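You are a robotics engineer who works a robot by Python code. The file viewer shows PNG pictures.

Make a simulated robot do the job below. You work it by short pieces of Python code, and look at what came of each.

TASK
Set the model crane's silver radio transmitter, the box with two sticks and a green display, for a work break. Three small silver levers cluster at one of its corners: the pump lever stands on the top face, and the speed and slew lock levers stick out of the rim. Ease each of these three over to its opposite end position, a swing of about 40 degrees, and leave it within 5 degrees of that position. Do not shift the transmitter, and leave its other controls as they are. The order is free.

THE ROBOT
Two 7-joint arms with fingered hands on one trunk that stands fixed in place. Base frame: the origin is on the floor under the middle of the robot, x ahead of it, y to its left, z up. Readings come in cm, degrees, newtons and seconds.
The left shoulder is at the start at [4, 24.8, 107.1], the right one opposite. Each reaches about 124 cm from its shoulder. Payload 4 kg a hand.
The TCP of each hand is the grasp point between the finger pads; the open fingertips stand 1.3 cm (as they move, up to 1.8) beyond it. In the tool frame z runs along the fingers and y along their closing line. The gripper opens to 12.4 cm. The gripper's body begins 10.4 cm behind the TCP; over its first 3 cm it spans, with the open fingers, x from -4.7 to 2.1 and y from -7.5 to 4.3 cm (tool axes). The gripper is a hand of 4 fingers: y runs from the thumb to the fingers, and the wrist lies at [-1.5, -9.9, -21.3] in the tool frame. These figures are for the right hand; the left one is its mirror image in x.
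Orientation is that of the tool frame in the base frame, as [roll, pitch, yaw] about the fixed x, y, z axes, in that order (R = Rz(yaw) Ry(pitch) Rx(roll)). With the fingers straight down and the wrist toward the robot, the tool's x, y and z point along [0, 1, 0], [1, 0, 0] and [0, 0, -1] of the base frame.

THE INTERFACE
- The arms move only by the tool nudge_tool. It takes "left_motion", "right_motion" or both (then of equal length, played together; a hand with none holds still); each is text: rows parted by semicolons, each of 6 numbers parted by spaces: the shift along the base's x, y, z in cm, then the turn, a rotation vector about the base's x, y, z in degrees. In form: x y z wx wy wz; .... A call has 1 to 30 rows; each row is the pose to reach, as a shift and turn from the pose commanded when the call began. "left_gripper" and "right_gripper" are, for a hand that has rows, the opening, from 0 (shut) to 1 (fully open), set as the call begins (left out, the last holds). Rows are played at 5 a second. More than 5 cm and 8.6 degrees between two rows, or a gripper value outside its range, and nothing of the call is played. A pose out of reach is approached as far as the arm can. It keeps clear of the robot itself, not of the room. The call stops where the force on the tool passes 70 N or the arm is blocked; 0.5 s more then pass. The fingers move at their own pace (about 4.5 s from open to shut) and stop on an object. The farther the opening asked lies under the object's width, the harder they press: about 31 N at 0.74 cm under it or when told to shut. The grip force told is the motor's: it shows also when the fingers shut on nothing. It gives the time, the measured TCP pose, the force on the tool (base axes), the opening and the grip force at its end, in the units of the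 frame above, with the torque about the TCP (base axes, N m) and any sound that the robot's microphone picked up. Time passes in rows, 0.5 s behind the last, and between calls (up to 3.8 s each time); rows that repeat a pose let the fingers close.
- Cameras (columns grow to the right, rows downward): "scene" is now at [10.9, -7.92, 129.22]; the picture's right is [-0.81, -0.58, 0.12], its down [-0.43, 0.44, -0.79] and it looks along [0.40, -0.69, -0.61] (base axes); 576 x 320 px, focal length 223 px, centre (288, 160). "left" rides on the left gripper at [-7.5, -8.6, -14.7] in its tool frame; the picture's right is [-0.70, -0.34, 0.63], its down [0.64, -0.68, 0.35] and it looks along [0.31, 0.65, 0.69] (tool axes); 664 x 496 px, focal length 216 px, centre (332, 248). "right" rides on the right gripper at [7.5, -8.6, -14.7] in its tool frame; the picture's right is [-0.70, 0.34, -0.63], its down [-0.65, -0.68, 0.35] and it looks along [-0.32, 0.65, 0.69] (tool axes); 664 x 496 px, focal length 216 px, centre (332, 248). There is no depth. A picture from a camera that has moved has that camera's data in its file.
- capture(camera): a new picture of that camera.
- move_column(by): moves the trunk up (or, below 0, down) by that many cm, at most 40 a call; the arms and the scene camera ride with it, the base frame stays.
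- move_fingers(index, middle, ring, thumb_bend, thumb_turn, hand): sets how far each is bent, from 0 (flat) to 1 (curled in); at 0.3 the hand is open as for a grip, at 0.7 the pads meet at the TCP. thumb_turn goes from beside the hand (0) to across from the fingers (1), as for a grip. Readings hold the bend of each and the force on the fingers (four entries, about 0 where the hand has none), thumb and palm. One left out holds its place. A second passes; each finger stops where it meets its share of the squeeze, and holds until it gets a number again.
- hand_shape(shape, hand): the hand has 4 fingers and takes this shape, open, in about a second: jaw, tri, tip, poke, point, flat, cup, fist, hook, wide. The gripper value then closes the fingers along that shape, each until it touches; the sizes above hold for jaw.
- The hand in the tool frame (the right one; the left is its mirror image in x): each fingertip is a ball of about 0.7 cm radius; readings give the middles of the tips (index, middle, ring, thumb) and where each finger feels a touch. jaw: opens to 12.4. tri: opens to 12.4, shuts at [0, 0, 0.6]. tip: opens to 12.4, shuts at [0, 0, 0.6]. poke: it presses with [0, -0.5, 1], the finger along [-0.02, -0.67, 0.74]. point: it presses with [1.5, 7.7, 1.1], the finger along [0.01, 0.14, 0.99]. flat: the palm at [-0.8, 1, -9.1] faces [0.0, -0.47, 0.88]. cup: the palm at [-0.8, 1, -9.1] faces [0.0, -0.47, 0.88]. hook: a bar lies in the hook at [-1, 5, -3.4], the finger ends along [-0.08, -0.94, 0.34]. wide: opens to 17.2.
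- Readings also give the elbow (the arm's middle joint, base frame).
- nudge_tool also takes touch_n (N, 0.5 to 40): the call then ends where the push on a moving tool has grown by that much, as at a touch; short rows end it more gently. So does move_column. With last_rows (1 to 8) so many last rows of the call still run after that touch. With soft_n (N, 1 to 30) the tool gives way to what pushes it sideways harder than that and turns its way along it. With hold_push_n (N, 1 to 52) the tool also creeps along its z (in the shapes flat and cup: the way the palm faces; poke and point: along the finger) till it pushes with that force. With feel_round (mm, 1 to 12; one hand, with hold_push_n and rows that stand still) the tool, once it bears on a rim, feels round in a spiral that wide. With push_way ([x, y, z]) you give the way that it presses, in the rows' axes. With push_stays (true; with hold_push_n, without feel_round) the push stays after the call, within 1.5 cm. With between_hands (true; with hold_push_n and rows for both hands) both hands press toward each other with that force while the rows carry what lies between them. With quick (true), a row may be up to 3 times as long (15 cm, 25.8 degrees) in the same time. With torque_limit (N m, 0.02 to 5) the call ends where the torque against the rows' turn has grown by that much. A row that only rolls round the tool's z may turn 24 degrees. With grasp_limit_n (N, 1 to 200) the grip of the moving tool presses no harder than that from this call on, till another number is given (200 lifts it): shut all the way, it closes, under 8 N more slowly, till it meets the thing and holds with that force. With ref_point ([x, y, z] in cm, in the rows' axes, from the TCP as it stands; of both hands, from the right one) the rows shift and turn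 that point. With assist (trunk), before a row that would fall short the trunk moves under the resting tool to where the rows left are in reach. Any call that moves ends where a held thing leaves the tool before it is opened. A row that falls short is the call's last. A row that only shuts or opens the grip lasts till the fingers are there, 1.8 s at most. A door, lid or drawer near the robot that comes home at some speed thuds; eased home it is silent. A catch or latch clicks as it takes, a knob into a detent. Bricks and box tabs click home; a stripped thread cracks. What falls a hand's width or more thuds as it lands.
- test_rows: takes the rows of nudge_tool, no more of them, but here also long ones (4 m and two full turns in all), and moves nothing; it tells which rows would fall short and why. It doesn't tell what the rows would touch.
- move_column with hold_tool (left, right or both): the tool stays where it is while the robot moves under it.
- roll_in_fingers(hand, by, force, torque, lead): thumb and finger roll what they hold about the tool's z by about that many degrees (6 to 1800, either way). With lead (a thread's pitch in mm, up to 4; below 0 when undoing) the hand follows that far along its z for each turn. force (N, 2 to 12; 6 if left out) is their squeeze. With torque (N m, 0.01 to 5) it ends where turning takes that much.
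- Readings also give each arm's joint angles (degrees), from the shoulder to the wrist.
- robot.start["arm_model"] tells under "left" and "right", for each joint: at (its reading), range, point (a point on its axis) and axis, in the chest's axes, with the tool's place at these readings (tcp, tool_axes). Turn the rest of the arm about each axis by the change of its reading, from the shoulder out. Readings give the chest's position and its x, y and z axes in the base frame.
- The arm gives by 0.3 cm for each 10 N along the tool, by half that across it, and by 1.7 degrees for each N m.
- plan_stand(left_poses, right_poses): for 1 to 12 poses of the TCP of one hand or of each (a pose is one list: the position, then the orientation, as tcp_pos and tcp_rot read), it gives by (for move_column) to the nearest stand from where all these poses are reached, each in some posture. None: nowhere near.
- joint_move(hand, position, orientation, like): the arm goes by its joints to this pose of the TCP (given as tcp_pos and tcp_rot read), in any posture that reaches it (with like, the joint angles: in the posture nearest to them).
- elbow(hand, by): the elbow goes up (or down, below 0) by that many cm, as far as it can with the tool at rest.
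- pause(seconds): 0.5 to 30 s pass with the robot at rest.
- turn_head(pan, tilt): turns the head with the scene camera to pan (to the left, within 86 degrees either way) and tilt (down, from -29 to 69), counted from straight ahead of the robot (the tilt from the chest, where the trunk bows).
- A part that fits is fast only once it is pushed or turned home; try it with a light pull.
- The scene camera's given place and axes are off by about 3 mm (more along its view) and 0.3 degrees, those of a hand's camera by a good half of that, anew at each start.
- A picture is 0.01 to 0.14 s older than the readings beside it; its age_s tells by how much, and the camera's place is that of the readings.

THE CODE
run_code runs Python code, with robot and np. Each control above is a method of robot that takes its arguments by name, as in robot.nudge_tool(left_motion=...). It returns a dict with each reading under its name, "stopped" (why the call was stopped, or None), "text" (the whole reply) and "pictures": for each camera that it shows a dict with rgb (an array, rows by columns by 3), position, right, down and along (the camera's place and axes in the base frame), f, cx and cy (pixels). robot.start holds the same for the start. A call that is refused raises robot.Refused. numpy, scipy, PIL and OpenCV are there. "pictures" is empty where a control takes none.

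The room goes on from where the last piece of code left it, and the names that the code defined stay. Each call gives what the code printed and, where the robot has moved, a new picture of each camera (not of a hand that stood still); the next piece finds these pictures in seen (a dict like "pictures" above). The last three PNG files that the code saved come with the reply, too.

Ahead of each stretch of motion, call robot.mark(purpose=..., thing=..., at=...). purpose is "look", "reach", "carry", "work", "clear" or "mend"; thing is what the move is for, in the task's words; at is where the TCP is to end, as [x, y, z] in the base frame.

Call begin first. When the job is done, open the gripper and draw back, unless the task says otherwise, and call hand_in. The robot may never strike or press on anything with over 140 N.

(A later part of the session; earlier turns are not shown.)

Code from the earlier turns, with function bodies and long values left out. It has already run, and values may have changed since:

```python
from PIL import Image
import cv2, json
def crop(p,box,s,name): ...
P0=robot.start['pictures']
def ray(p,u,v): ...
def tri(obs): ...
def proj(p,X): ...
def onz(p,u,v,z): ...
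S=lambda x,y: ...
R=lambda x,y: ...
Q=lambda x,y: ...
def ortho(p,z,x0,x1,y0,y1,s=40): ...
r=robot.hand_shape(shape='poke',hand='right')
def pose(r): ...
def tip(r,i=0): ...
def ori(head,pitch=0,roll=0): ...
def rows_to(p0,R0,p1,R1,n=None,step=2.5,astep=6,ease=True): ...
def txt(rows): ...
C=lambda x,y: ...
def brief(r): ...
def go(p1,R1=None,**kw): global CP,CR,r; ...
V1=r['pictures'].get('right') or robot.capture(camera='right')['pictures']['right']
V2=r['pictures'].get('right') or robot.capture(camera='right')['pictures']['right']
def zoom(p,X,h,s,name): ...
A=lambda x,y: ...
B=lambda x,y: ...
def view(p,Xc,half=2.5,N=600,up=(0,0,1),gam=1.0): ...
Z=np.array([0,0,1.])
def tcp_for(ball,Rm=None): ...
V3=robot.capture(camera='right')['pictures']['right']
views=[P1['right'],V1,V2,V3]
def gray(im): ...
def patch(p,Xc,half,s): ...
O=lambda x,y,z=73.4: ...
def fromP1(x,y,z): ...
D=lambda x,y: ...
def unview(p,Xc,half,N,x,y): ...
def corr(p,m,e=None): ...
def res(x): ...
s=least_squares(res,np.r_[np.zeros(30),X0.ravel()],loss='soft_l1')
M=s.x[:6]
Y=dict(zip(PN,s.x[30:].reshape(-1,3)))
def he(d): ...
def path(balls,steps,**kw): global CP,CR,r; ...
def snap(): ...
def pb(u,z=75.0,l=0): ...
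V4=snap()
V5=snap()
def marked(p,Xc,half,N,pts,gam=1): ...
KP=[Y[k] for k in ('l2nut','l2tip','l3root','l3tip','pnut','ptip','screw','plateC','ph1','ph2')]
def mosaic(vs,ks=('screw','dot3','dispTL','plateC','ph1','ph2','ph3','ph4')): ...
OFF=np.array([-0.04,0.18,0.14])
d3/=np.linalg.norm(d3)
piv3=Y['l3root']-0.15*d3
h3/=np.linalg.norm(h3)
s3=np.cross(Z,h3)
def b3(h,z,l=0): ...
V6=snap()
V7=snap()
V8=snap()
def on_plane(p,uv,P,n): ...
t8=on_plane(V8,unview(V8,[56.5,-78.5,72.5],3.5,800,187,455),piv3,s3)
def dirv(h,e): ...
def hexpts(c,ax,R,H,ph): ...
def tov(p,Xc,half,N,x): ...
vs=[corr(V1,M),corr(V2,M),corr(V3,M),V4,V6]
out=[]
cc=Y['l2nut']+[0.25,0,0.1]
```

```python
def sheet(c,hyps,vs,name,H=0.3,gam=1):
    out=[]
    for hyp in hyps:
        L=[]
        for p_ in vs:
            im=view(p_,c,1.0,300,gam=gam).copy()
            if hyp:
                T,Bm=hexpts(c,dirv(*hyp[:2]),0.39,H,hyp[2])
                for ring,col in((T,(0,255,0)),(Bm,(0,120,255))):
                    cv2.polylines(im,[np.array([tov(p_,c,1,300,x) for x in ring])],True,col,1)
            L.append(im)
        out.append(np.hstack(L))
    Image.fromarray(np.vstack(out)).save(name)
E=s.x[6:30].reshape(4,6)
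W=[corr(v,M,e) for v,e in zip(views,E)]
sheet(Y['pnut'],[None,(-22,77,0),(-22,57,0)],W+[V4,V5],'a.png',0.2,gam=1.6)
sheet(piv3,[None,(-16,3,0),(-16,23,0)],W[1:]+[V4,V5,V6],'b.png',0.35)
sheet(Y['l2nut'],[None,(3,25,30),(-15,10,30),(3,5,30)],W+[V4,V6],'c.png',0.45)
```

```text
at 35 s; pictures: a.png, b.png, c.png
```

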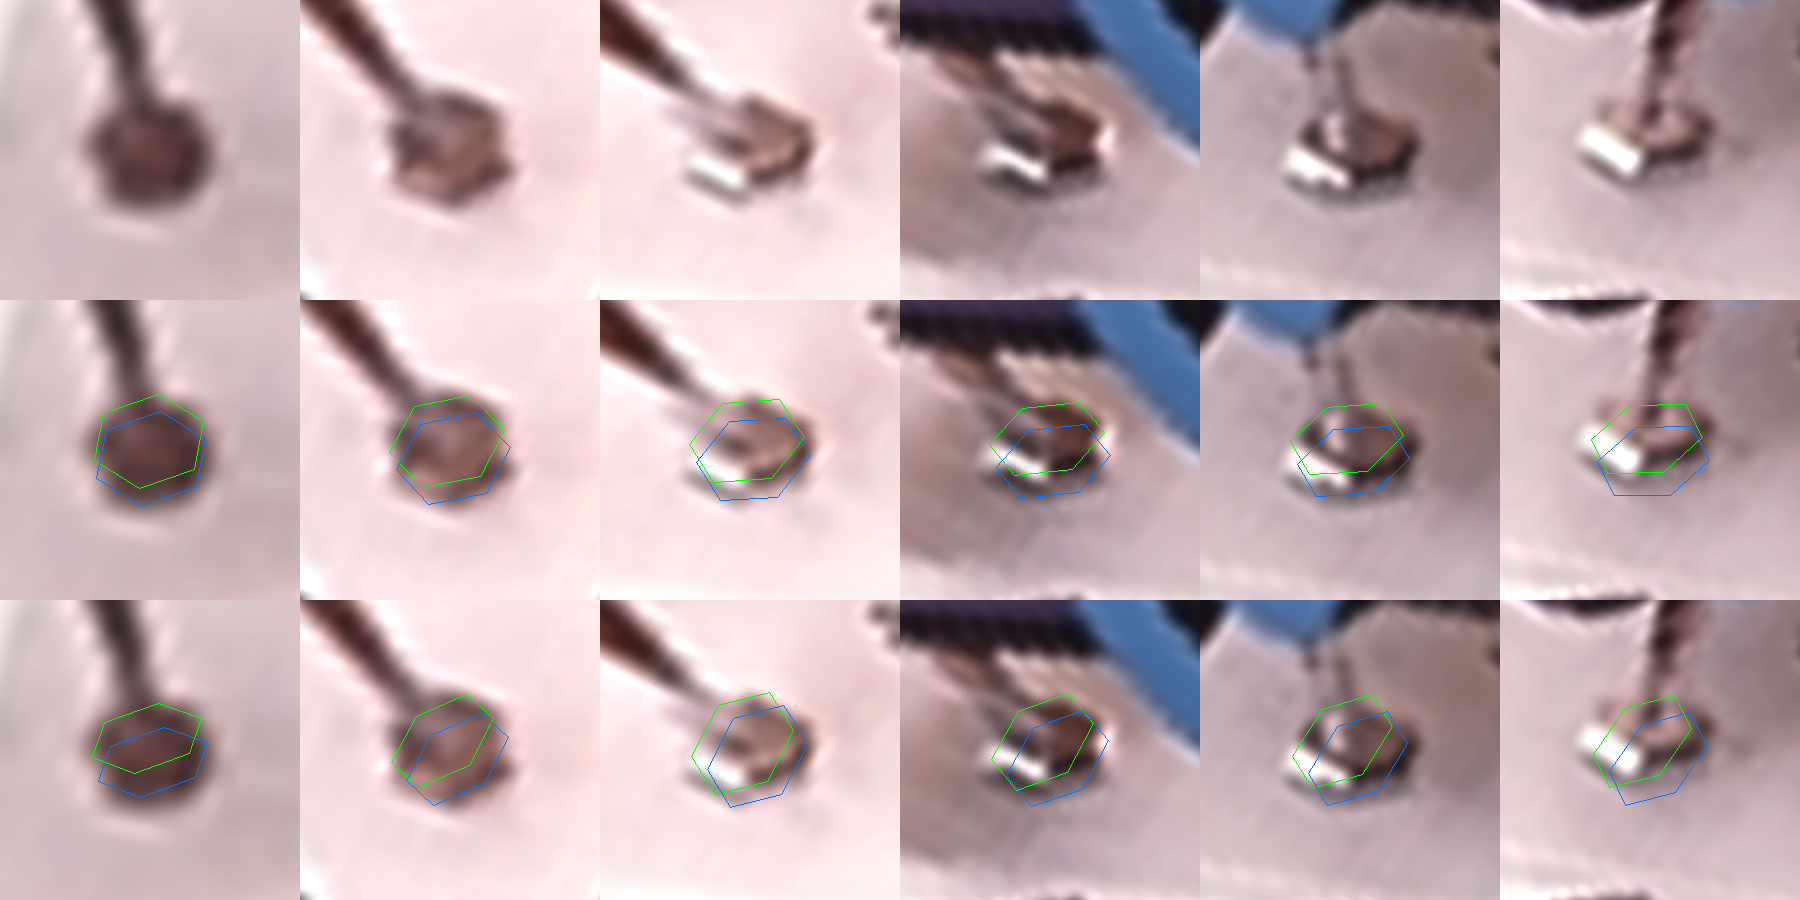

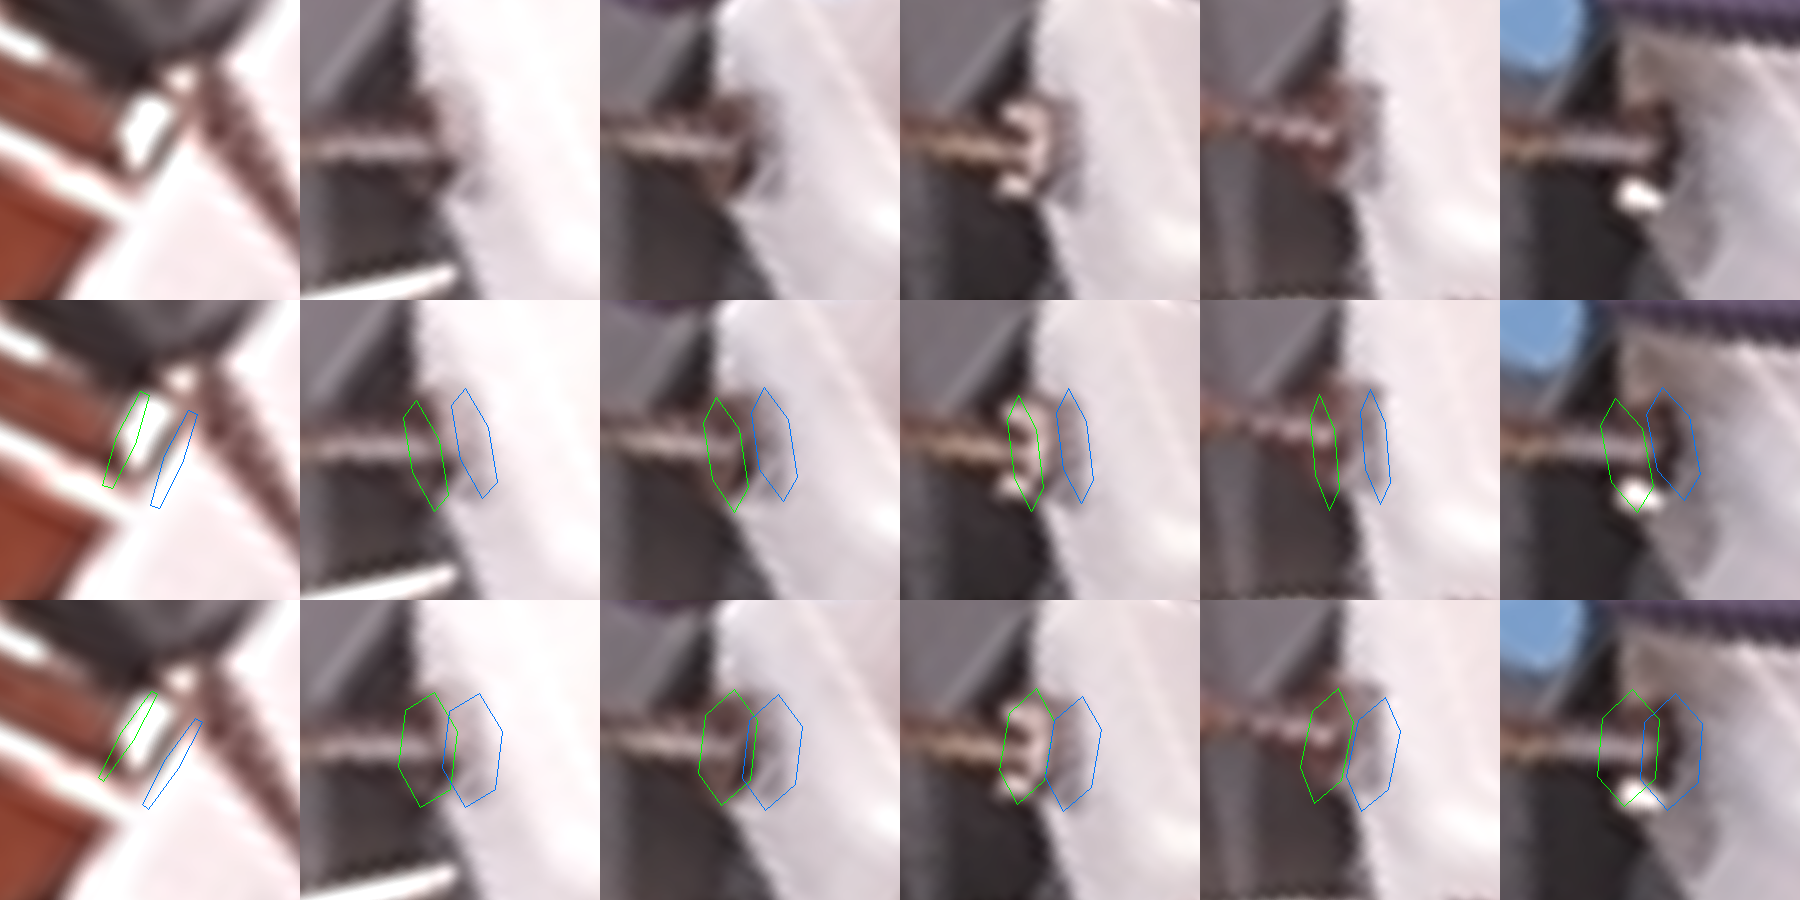

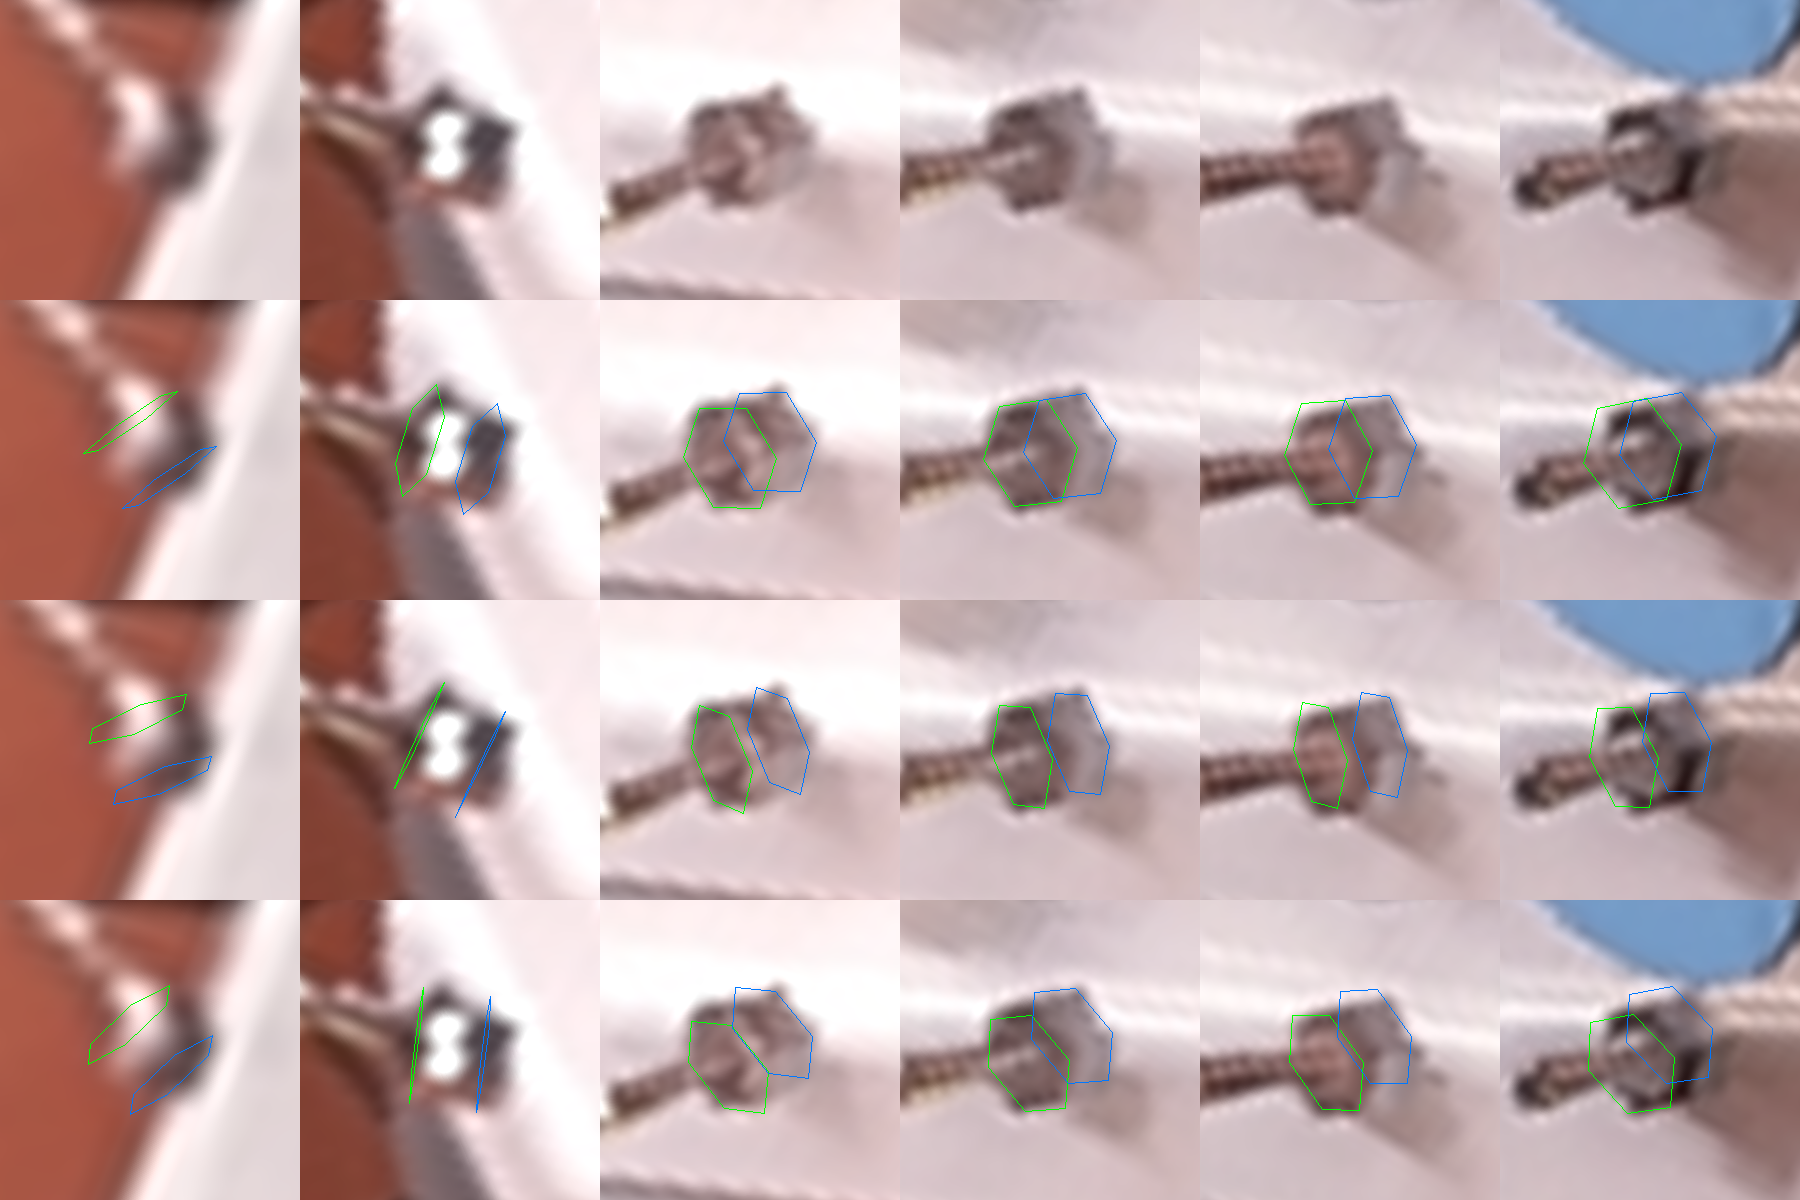

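```python
piv2=Y['l2nut'].copy();d2=Y['l2tip']-piv2
h2=np.array([d2[0],d2[1],0]);h2/=np.linalg.norm(h2);s2=np.cross(Z,h2)
def b2(h,z,l=0): return piv2+h*h2+z*Z+l*s2
# commanded pose after the stop lies on the last row's line
CP=tcp_for(b3(1.87,0.09,-0.09))-OFF
OFF=np.array([0.02,0.2,0.11]); print(pose(r)[0]-CP)
robot.mark(purpose="reach",thing="rim lever at the corner (speed / slew lock)",at=tcp_for(b2(1.25,1.85)).tolist())
path([b3(1.9,0.7,-0.09),b3(1.9,1.7,0.2),b3(1.6,2.4,1.1),b2(1.3,2.15,-0.8),b2(1.25,1.85)],[0.3,0.55,0.6,0.6,0.3])
V9=snap()
print((tip(r)-piv2)@np.stack([h2,s2,Z],1))
robot.mark(purpose="work",thing="rim lever at the corner (speed / slew lock)",at=tcp_for(b2(1.42,0.35)).tolist())
path([b2(1.33,0.98)],[0.06],touch_n=1.5)
V10=snap()
print((tip(r)-piv2)@np.stack([h2,s2,Z],1))
Image.fromarray(np.hstack([marked(p_,[56,-77.5,73.3],3.5,800,KP) for p_ in (V9,V10)])).save('a.png')
```

```text
[0.13 0.17 0.17]
14 rows
t 37.9 stop None tcp [56.59, -76.13, 75.08] [154.9, 0.4, -9.6] F [-0.3, 0.8, -0.8] ff [0.0, 0.0, 0.0, 0.1, 0.1, 0.0] tip [ 56.52 -76.31  74.63]
[-0.04, -0.02, 0.49]
[1.31 0.07 1.83]
15 rows
t 41.2 stop None tcp [56.71, -76.04, 74.2] [154.9, 0.4, -9.7] F [-1.1, -0.3, 0.5] ff [0.5, 0.0, 0.1, 0.1, 0.1, 0.0] tip [ 56.79 -76.19  73.71]
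    right_touch: [[0.18, -0.33, 1.09], -, -, -]
[0.11, -0.09, 0.5]
[1.59 0.17 0.91]
at 41 s; pictures: scene, right, a.png
```

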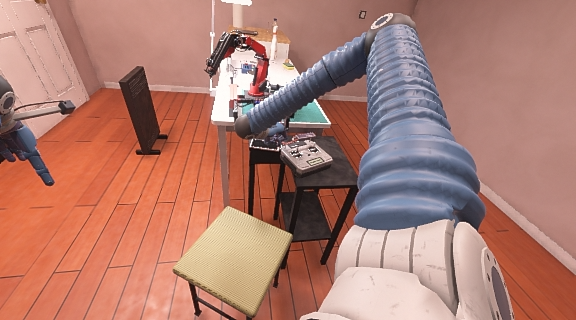

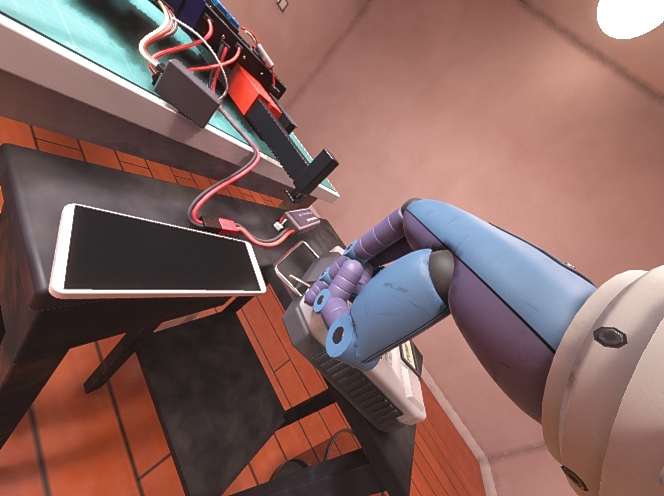

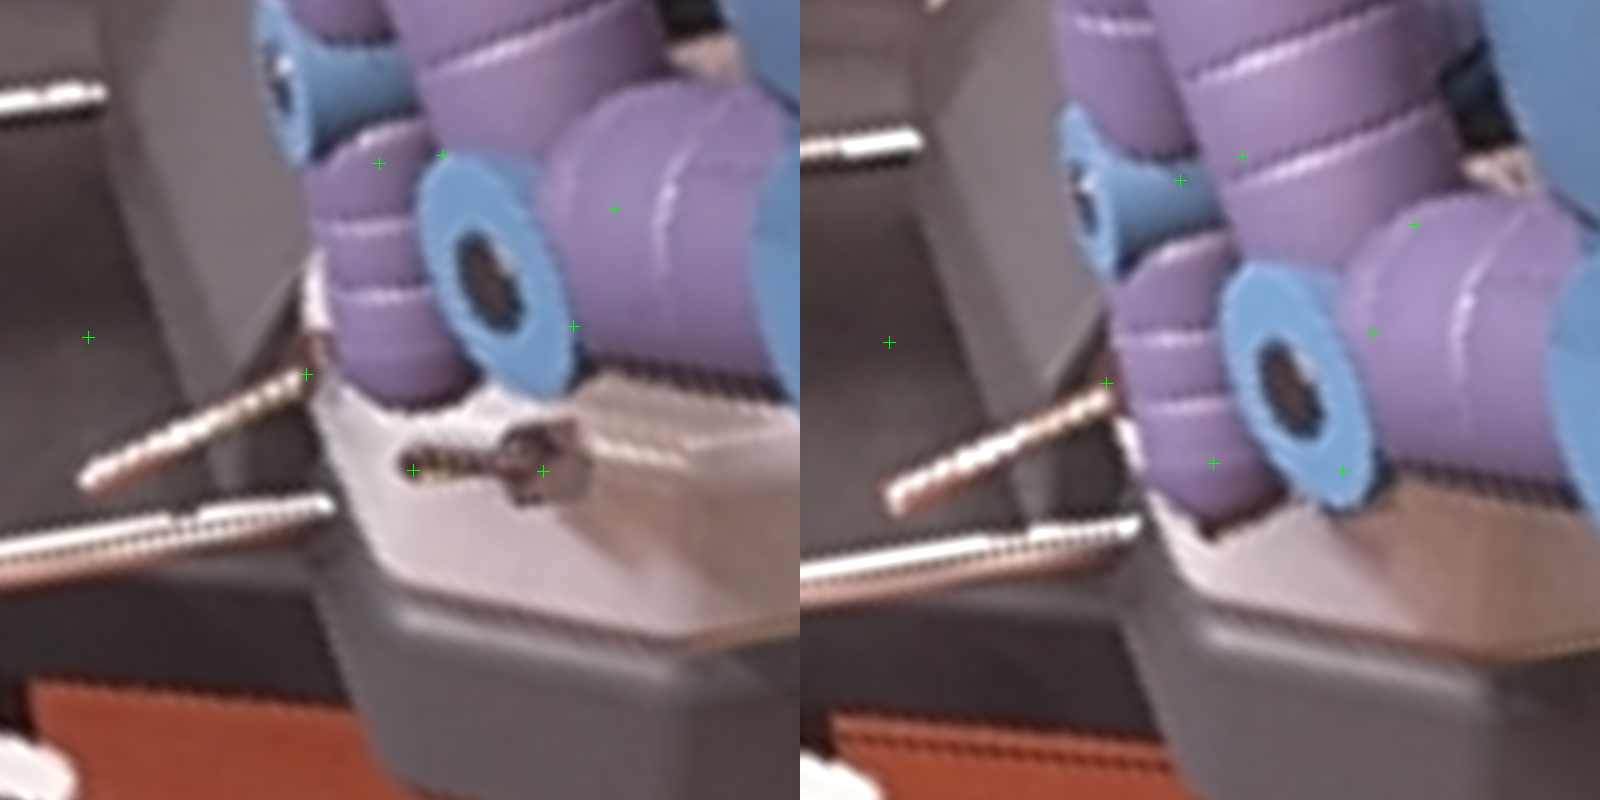

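```python
path([b2(1.33,0.65,-0.05),b2(1.33,0.0,-0.06)],[0.056,0.028],touch_n=1.2)
V11=snap()
print((tip(r)-piv2)@np.stack([h2,s2,Z],1))
Image.fromarray(np.hstack([marked(p_,[56,-77.5,72.6],3.5,800,KP) for p_ in (V10,V11)])).save('a.png')
```

```text
30 rows
t 46.1 stop stopped in row 21 (right hand): the force on the tool changed by as much as was asked; the commanded pose now lies on the row's line, as far along as the tool got tcp [56.68, -76.21, 73.51] [154.9, 0.4, -9.7] F [0.7, -0.8, 0.5] ff [2.1, 0.1, 0.0, 0.1, 0.1, 0.0] tip [ 56.63 -76.46  73.04]
    right_touch: [[-0.15, -0.31, 0.97], -, -, -]
    heard: click
[0.0, 0.03, 0.53]
[ 1.42 -0.09  0.24]
at 46 s; pictures: scene, right, a.png
```

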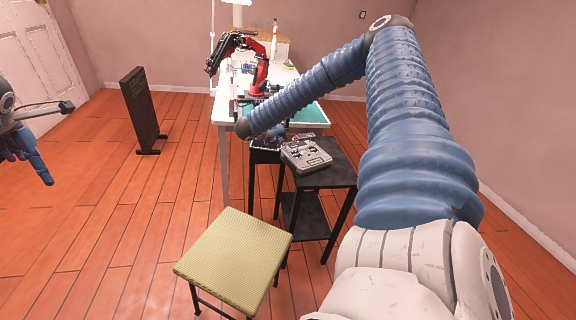

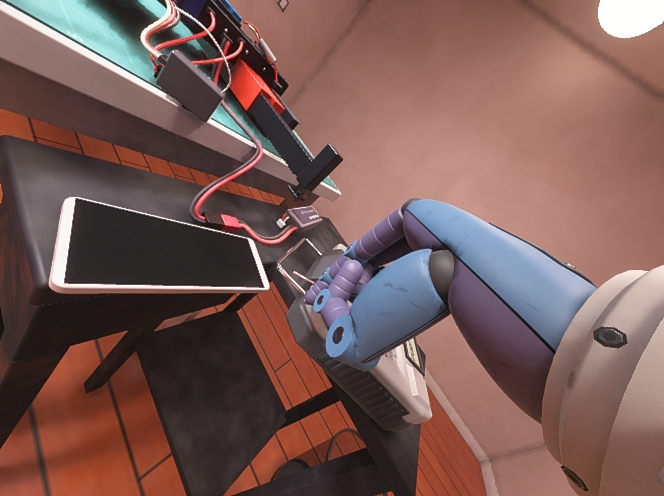

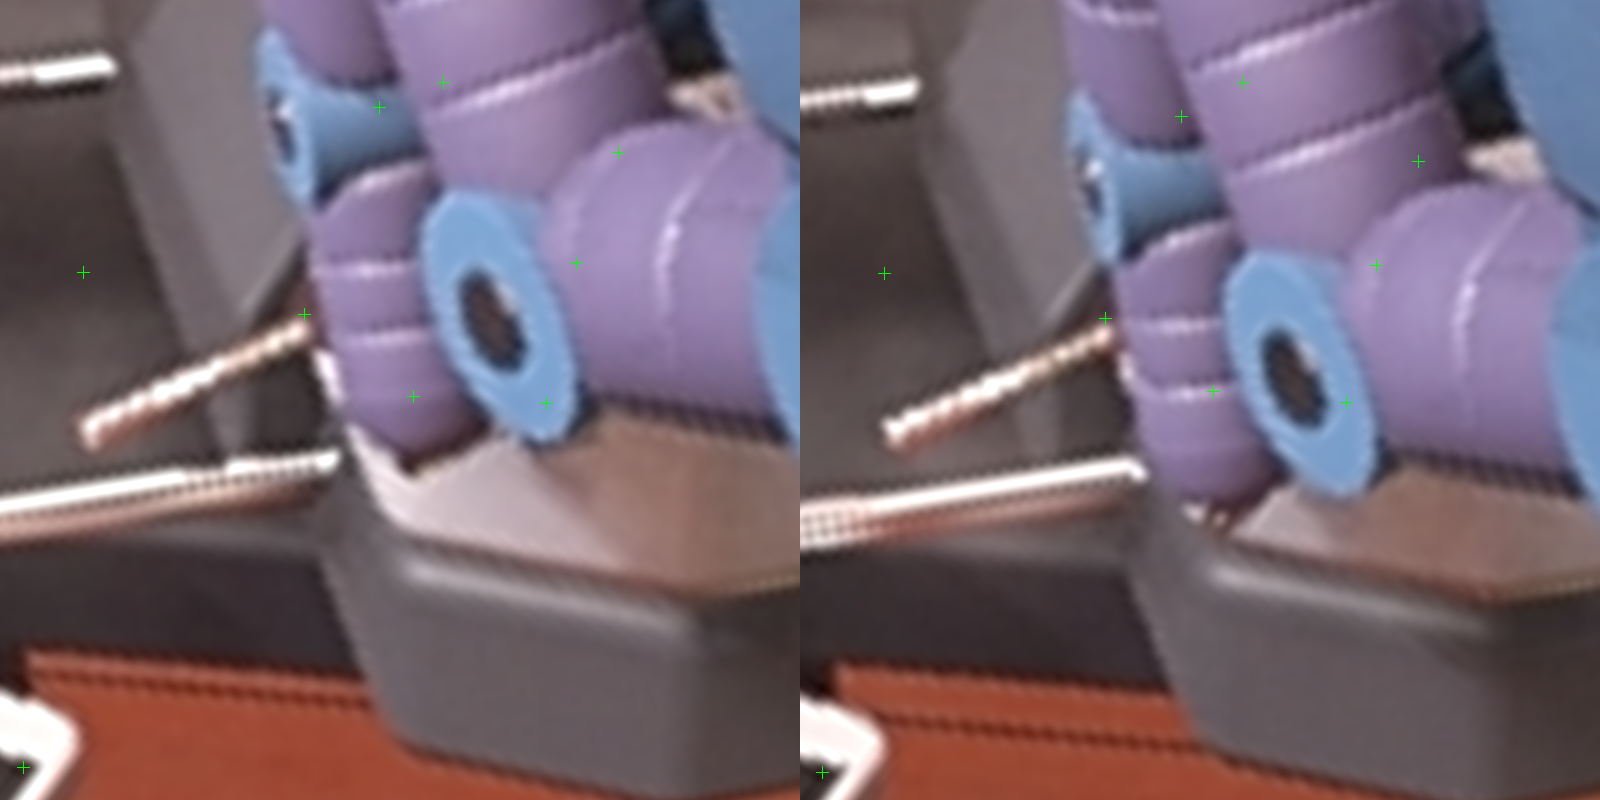

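```python
robot.mark(purpose="clear",thing="transmitter",at=[57,-76,92])
path([b2(1.45,0.9,-0.06),b2(1.6,2.5),b2(1.8,8.0)],[0.33,0.8,1.4])
V12=snap()
pp=Y['pnut']+[0,0,0.05]
Lp=np.linalg.norm(Y['ptip']-pp);print(he(Y['ptip']-pp))
KP2=[Y['l2nut'],Y['l3root'],pp,Y['screw'],Y['plateC'],Y['ph1'],
     piv2+1.65*dirv(3.4,25.1-40),piv3+2.41*dirv(-16,23-40),pp+Lp*dirv(-23.7,56+40)]
Image.fromarray(np.hstack([marked(W[2],[55.5,-78,73.3],3.5,850,KP),marked(V12,[55.5,-78,73.3],3.5,850,KP2)])).save('a.png')
Image.fromarray(mosaic([W[2],V12])).save('b.png')
```

```text
9 rows
t 48.3 stop None tcp [56.87, -75.99, 81.38] [155.1, 0.4, -9.9] F [-0.6, -0.1, 0.5] ff [0.0, 0.0, 0.0, 0.0, 0.0, 0.0] tip [ 56.82 -76.24  80.91]
[0.0, 0.03, 0.53]
(np.float64(2.28), np.float64(-23.7), np.float64(56.0))
at 48 s; pictures: scene, right, a.png, b.png
```

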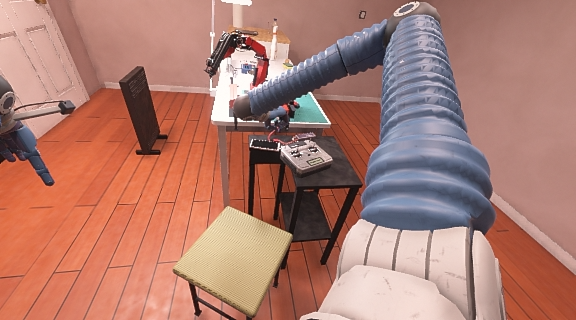

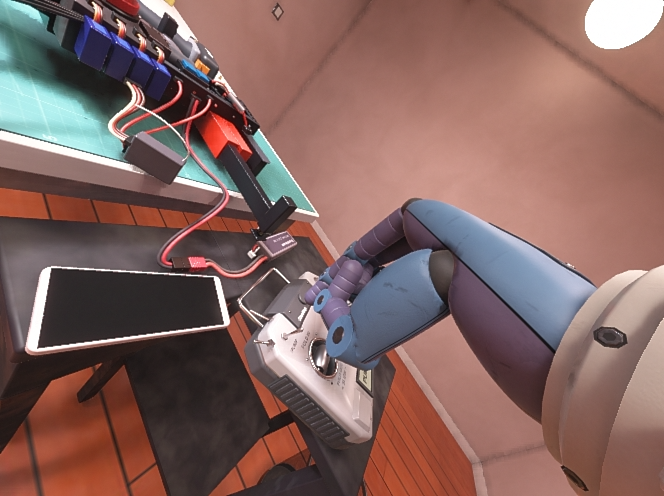

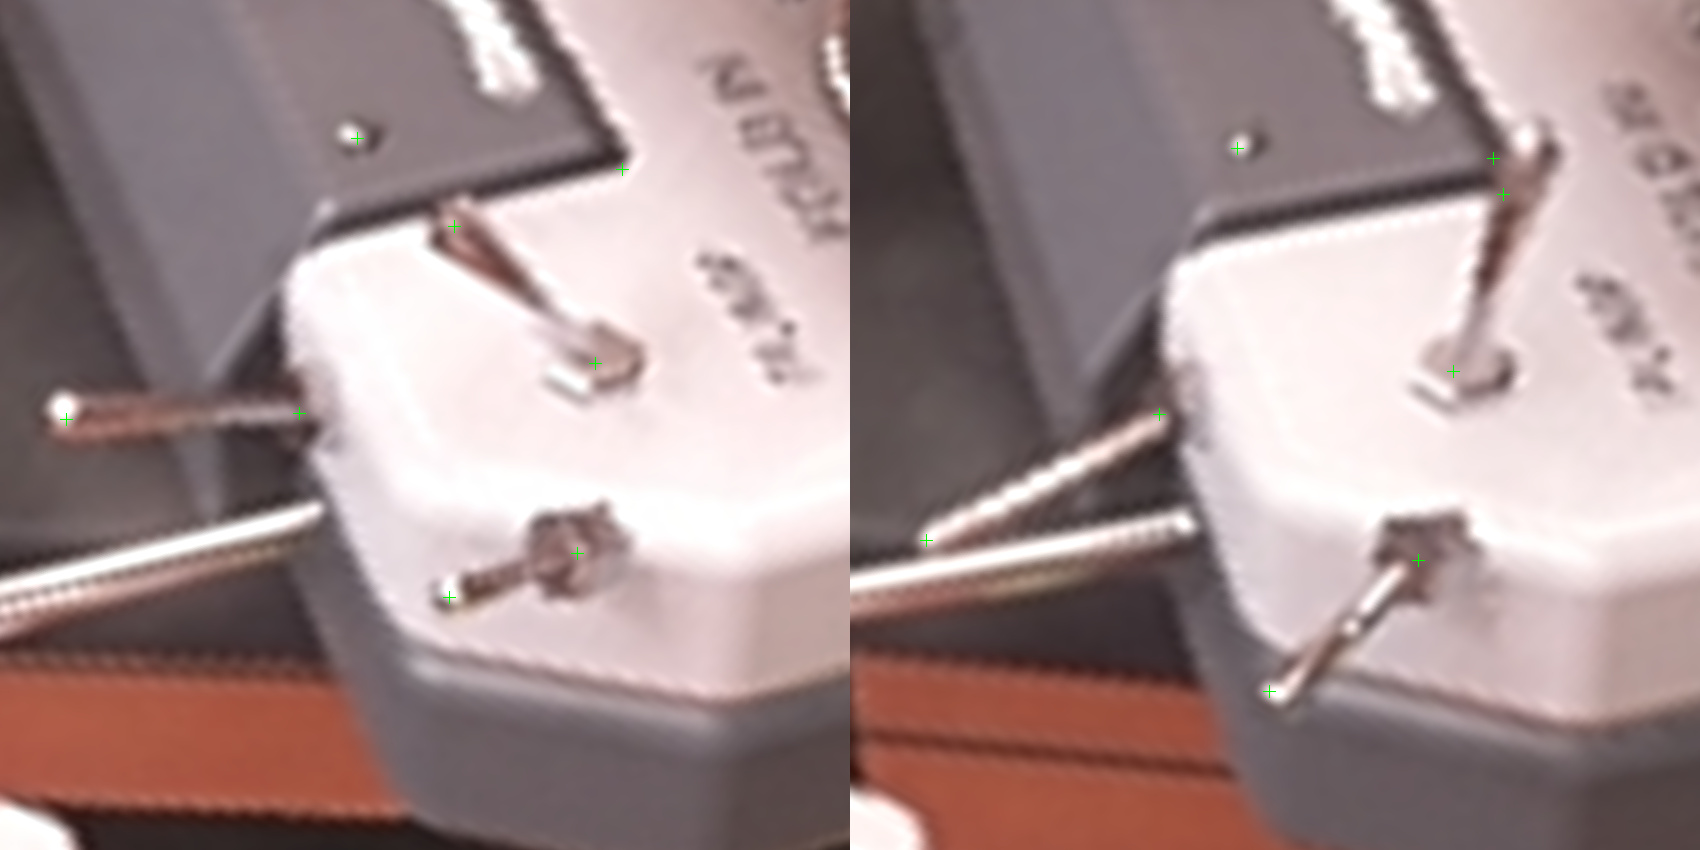

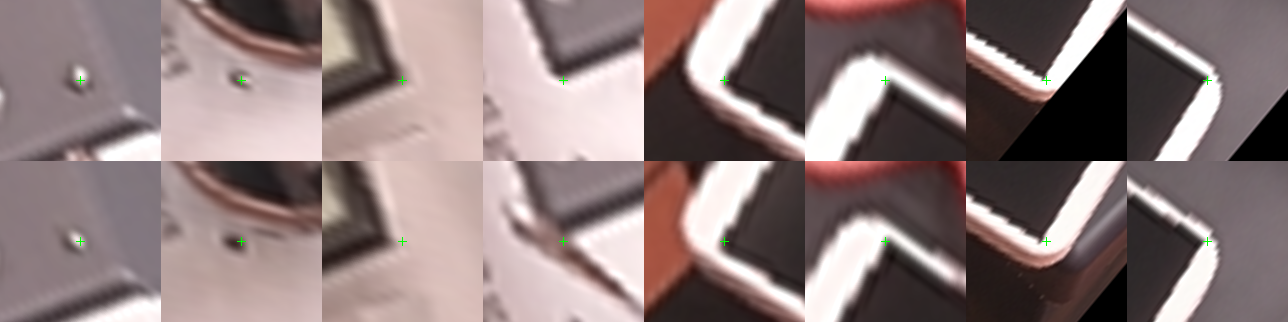

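```python
robot.mark(purpose="clear",thing="transmitter",at=[52,-73,93])
go([52,-73,93],step=2.2)
r=robot.hand_shape(shape='jaw',hand='right');brief(r);print(r['right_gripper_width'])
V13=snap()
sc=robot.capture(camera='scene')['pictures']['scene']
Image.fromarray(marked(V13,[55.5,-78,73.3],4,800,KP2)).save('a.png')
Image.fromarray(np.hstack([ortho(W[0],73.2,33,63,-95,-65,28),ortho(V13,73.2,33,63,-95,-65,28)])).save('b.png')
Image.fromarray(np.hstack([cv2.resize(q['rgb'][120:195,240:370],None,fx=6,fy=6,interpolation=cv2.INTER_CUBIC) for q in (P0['scene'],sc)])).save('c.png')
```

```text
t 50.2 stop None tcp [51.93, -72.79, 93.08] [155.0, 0.2, -10.0] F [0.2, 0.4, -0.1] ff [0.0, 0.1, 0.0, 0.0, 0.0, 0.0] tip [ 51.88 -73.04  92.61]
t 51.1 stop None tcp [51.92, -72.82, 93.07] [155.0, 0.2, -10.0] F [1.2, 0.4, -0.3] ff [0.0, 0.0, 0.1, 0.0, 0.0, 0.0] tip [ 51.5  -79.27  95.51]
10.18
at 51 s; pictures: scene, right, a.png, b.png, c.png
```

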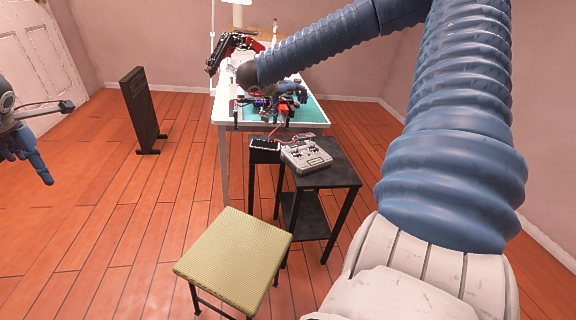

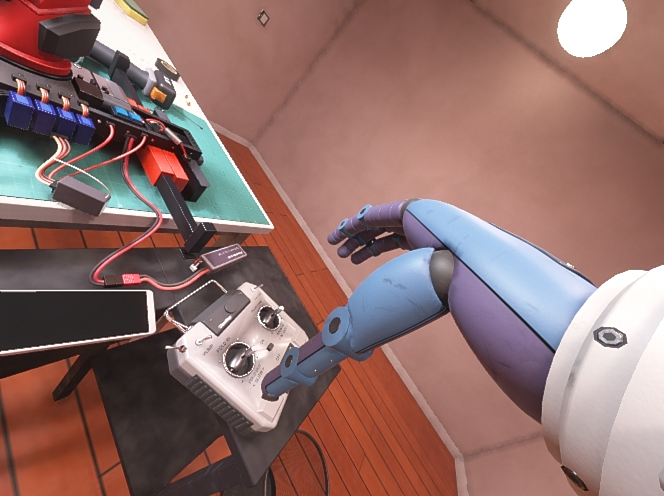

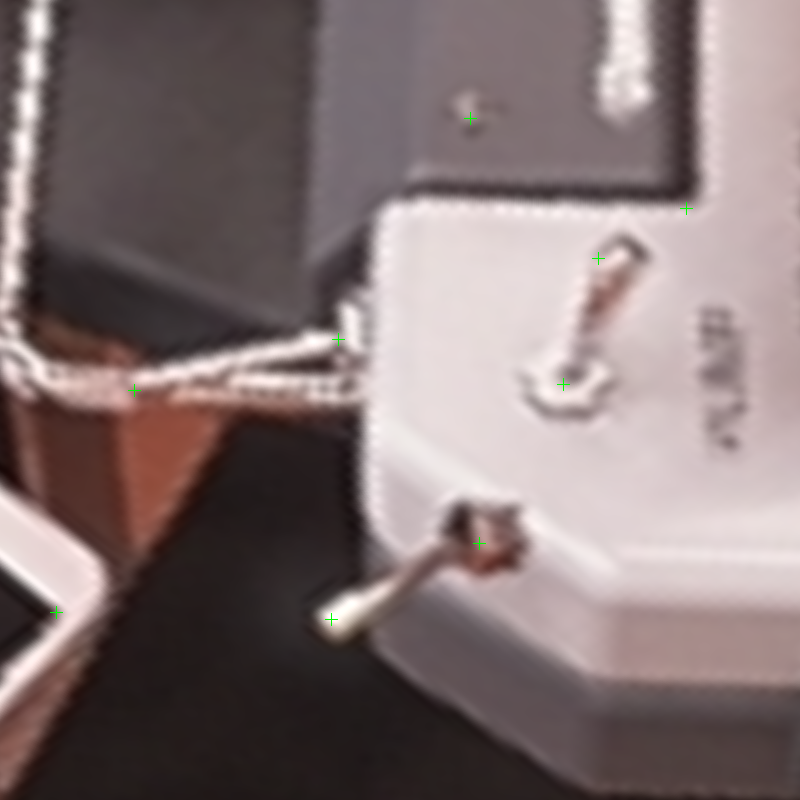

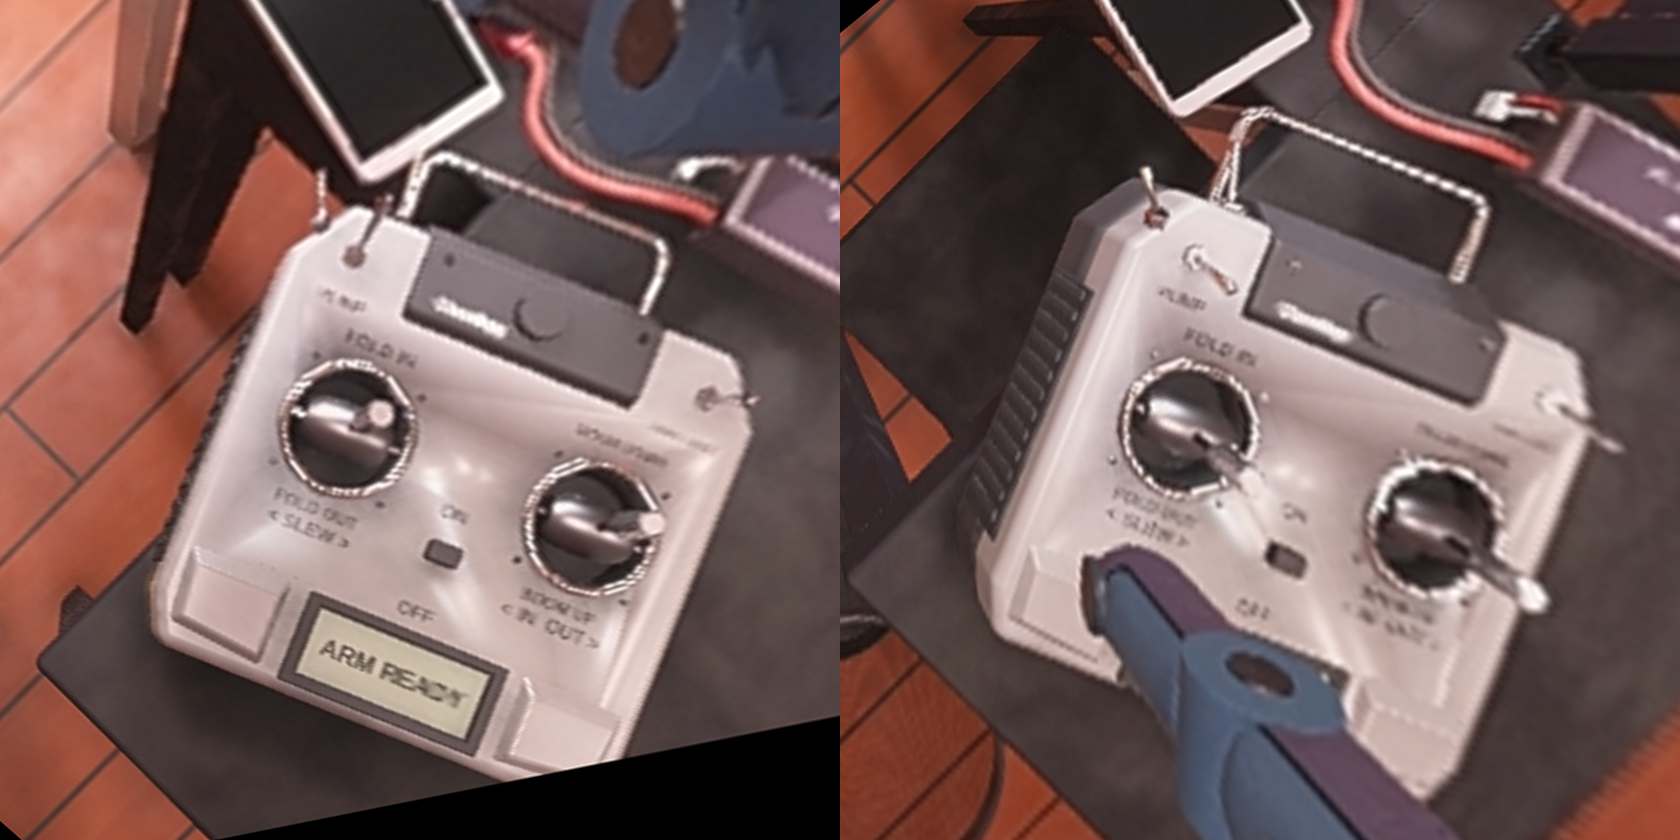

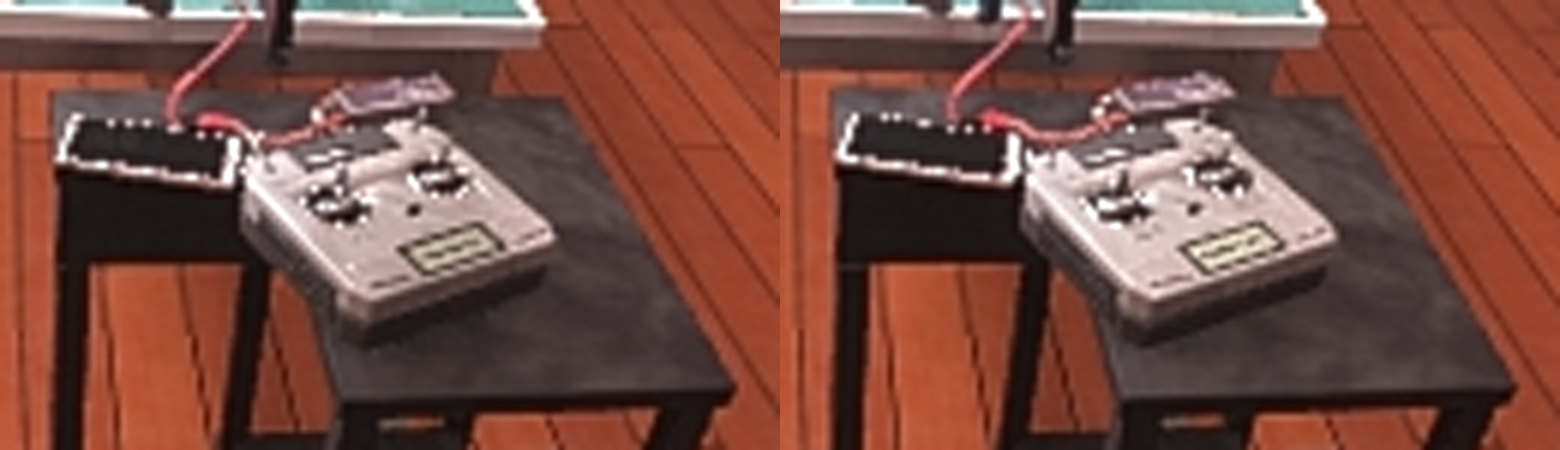

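Request:
hand_in()

```text
Handed in.
```

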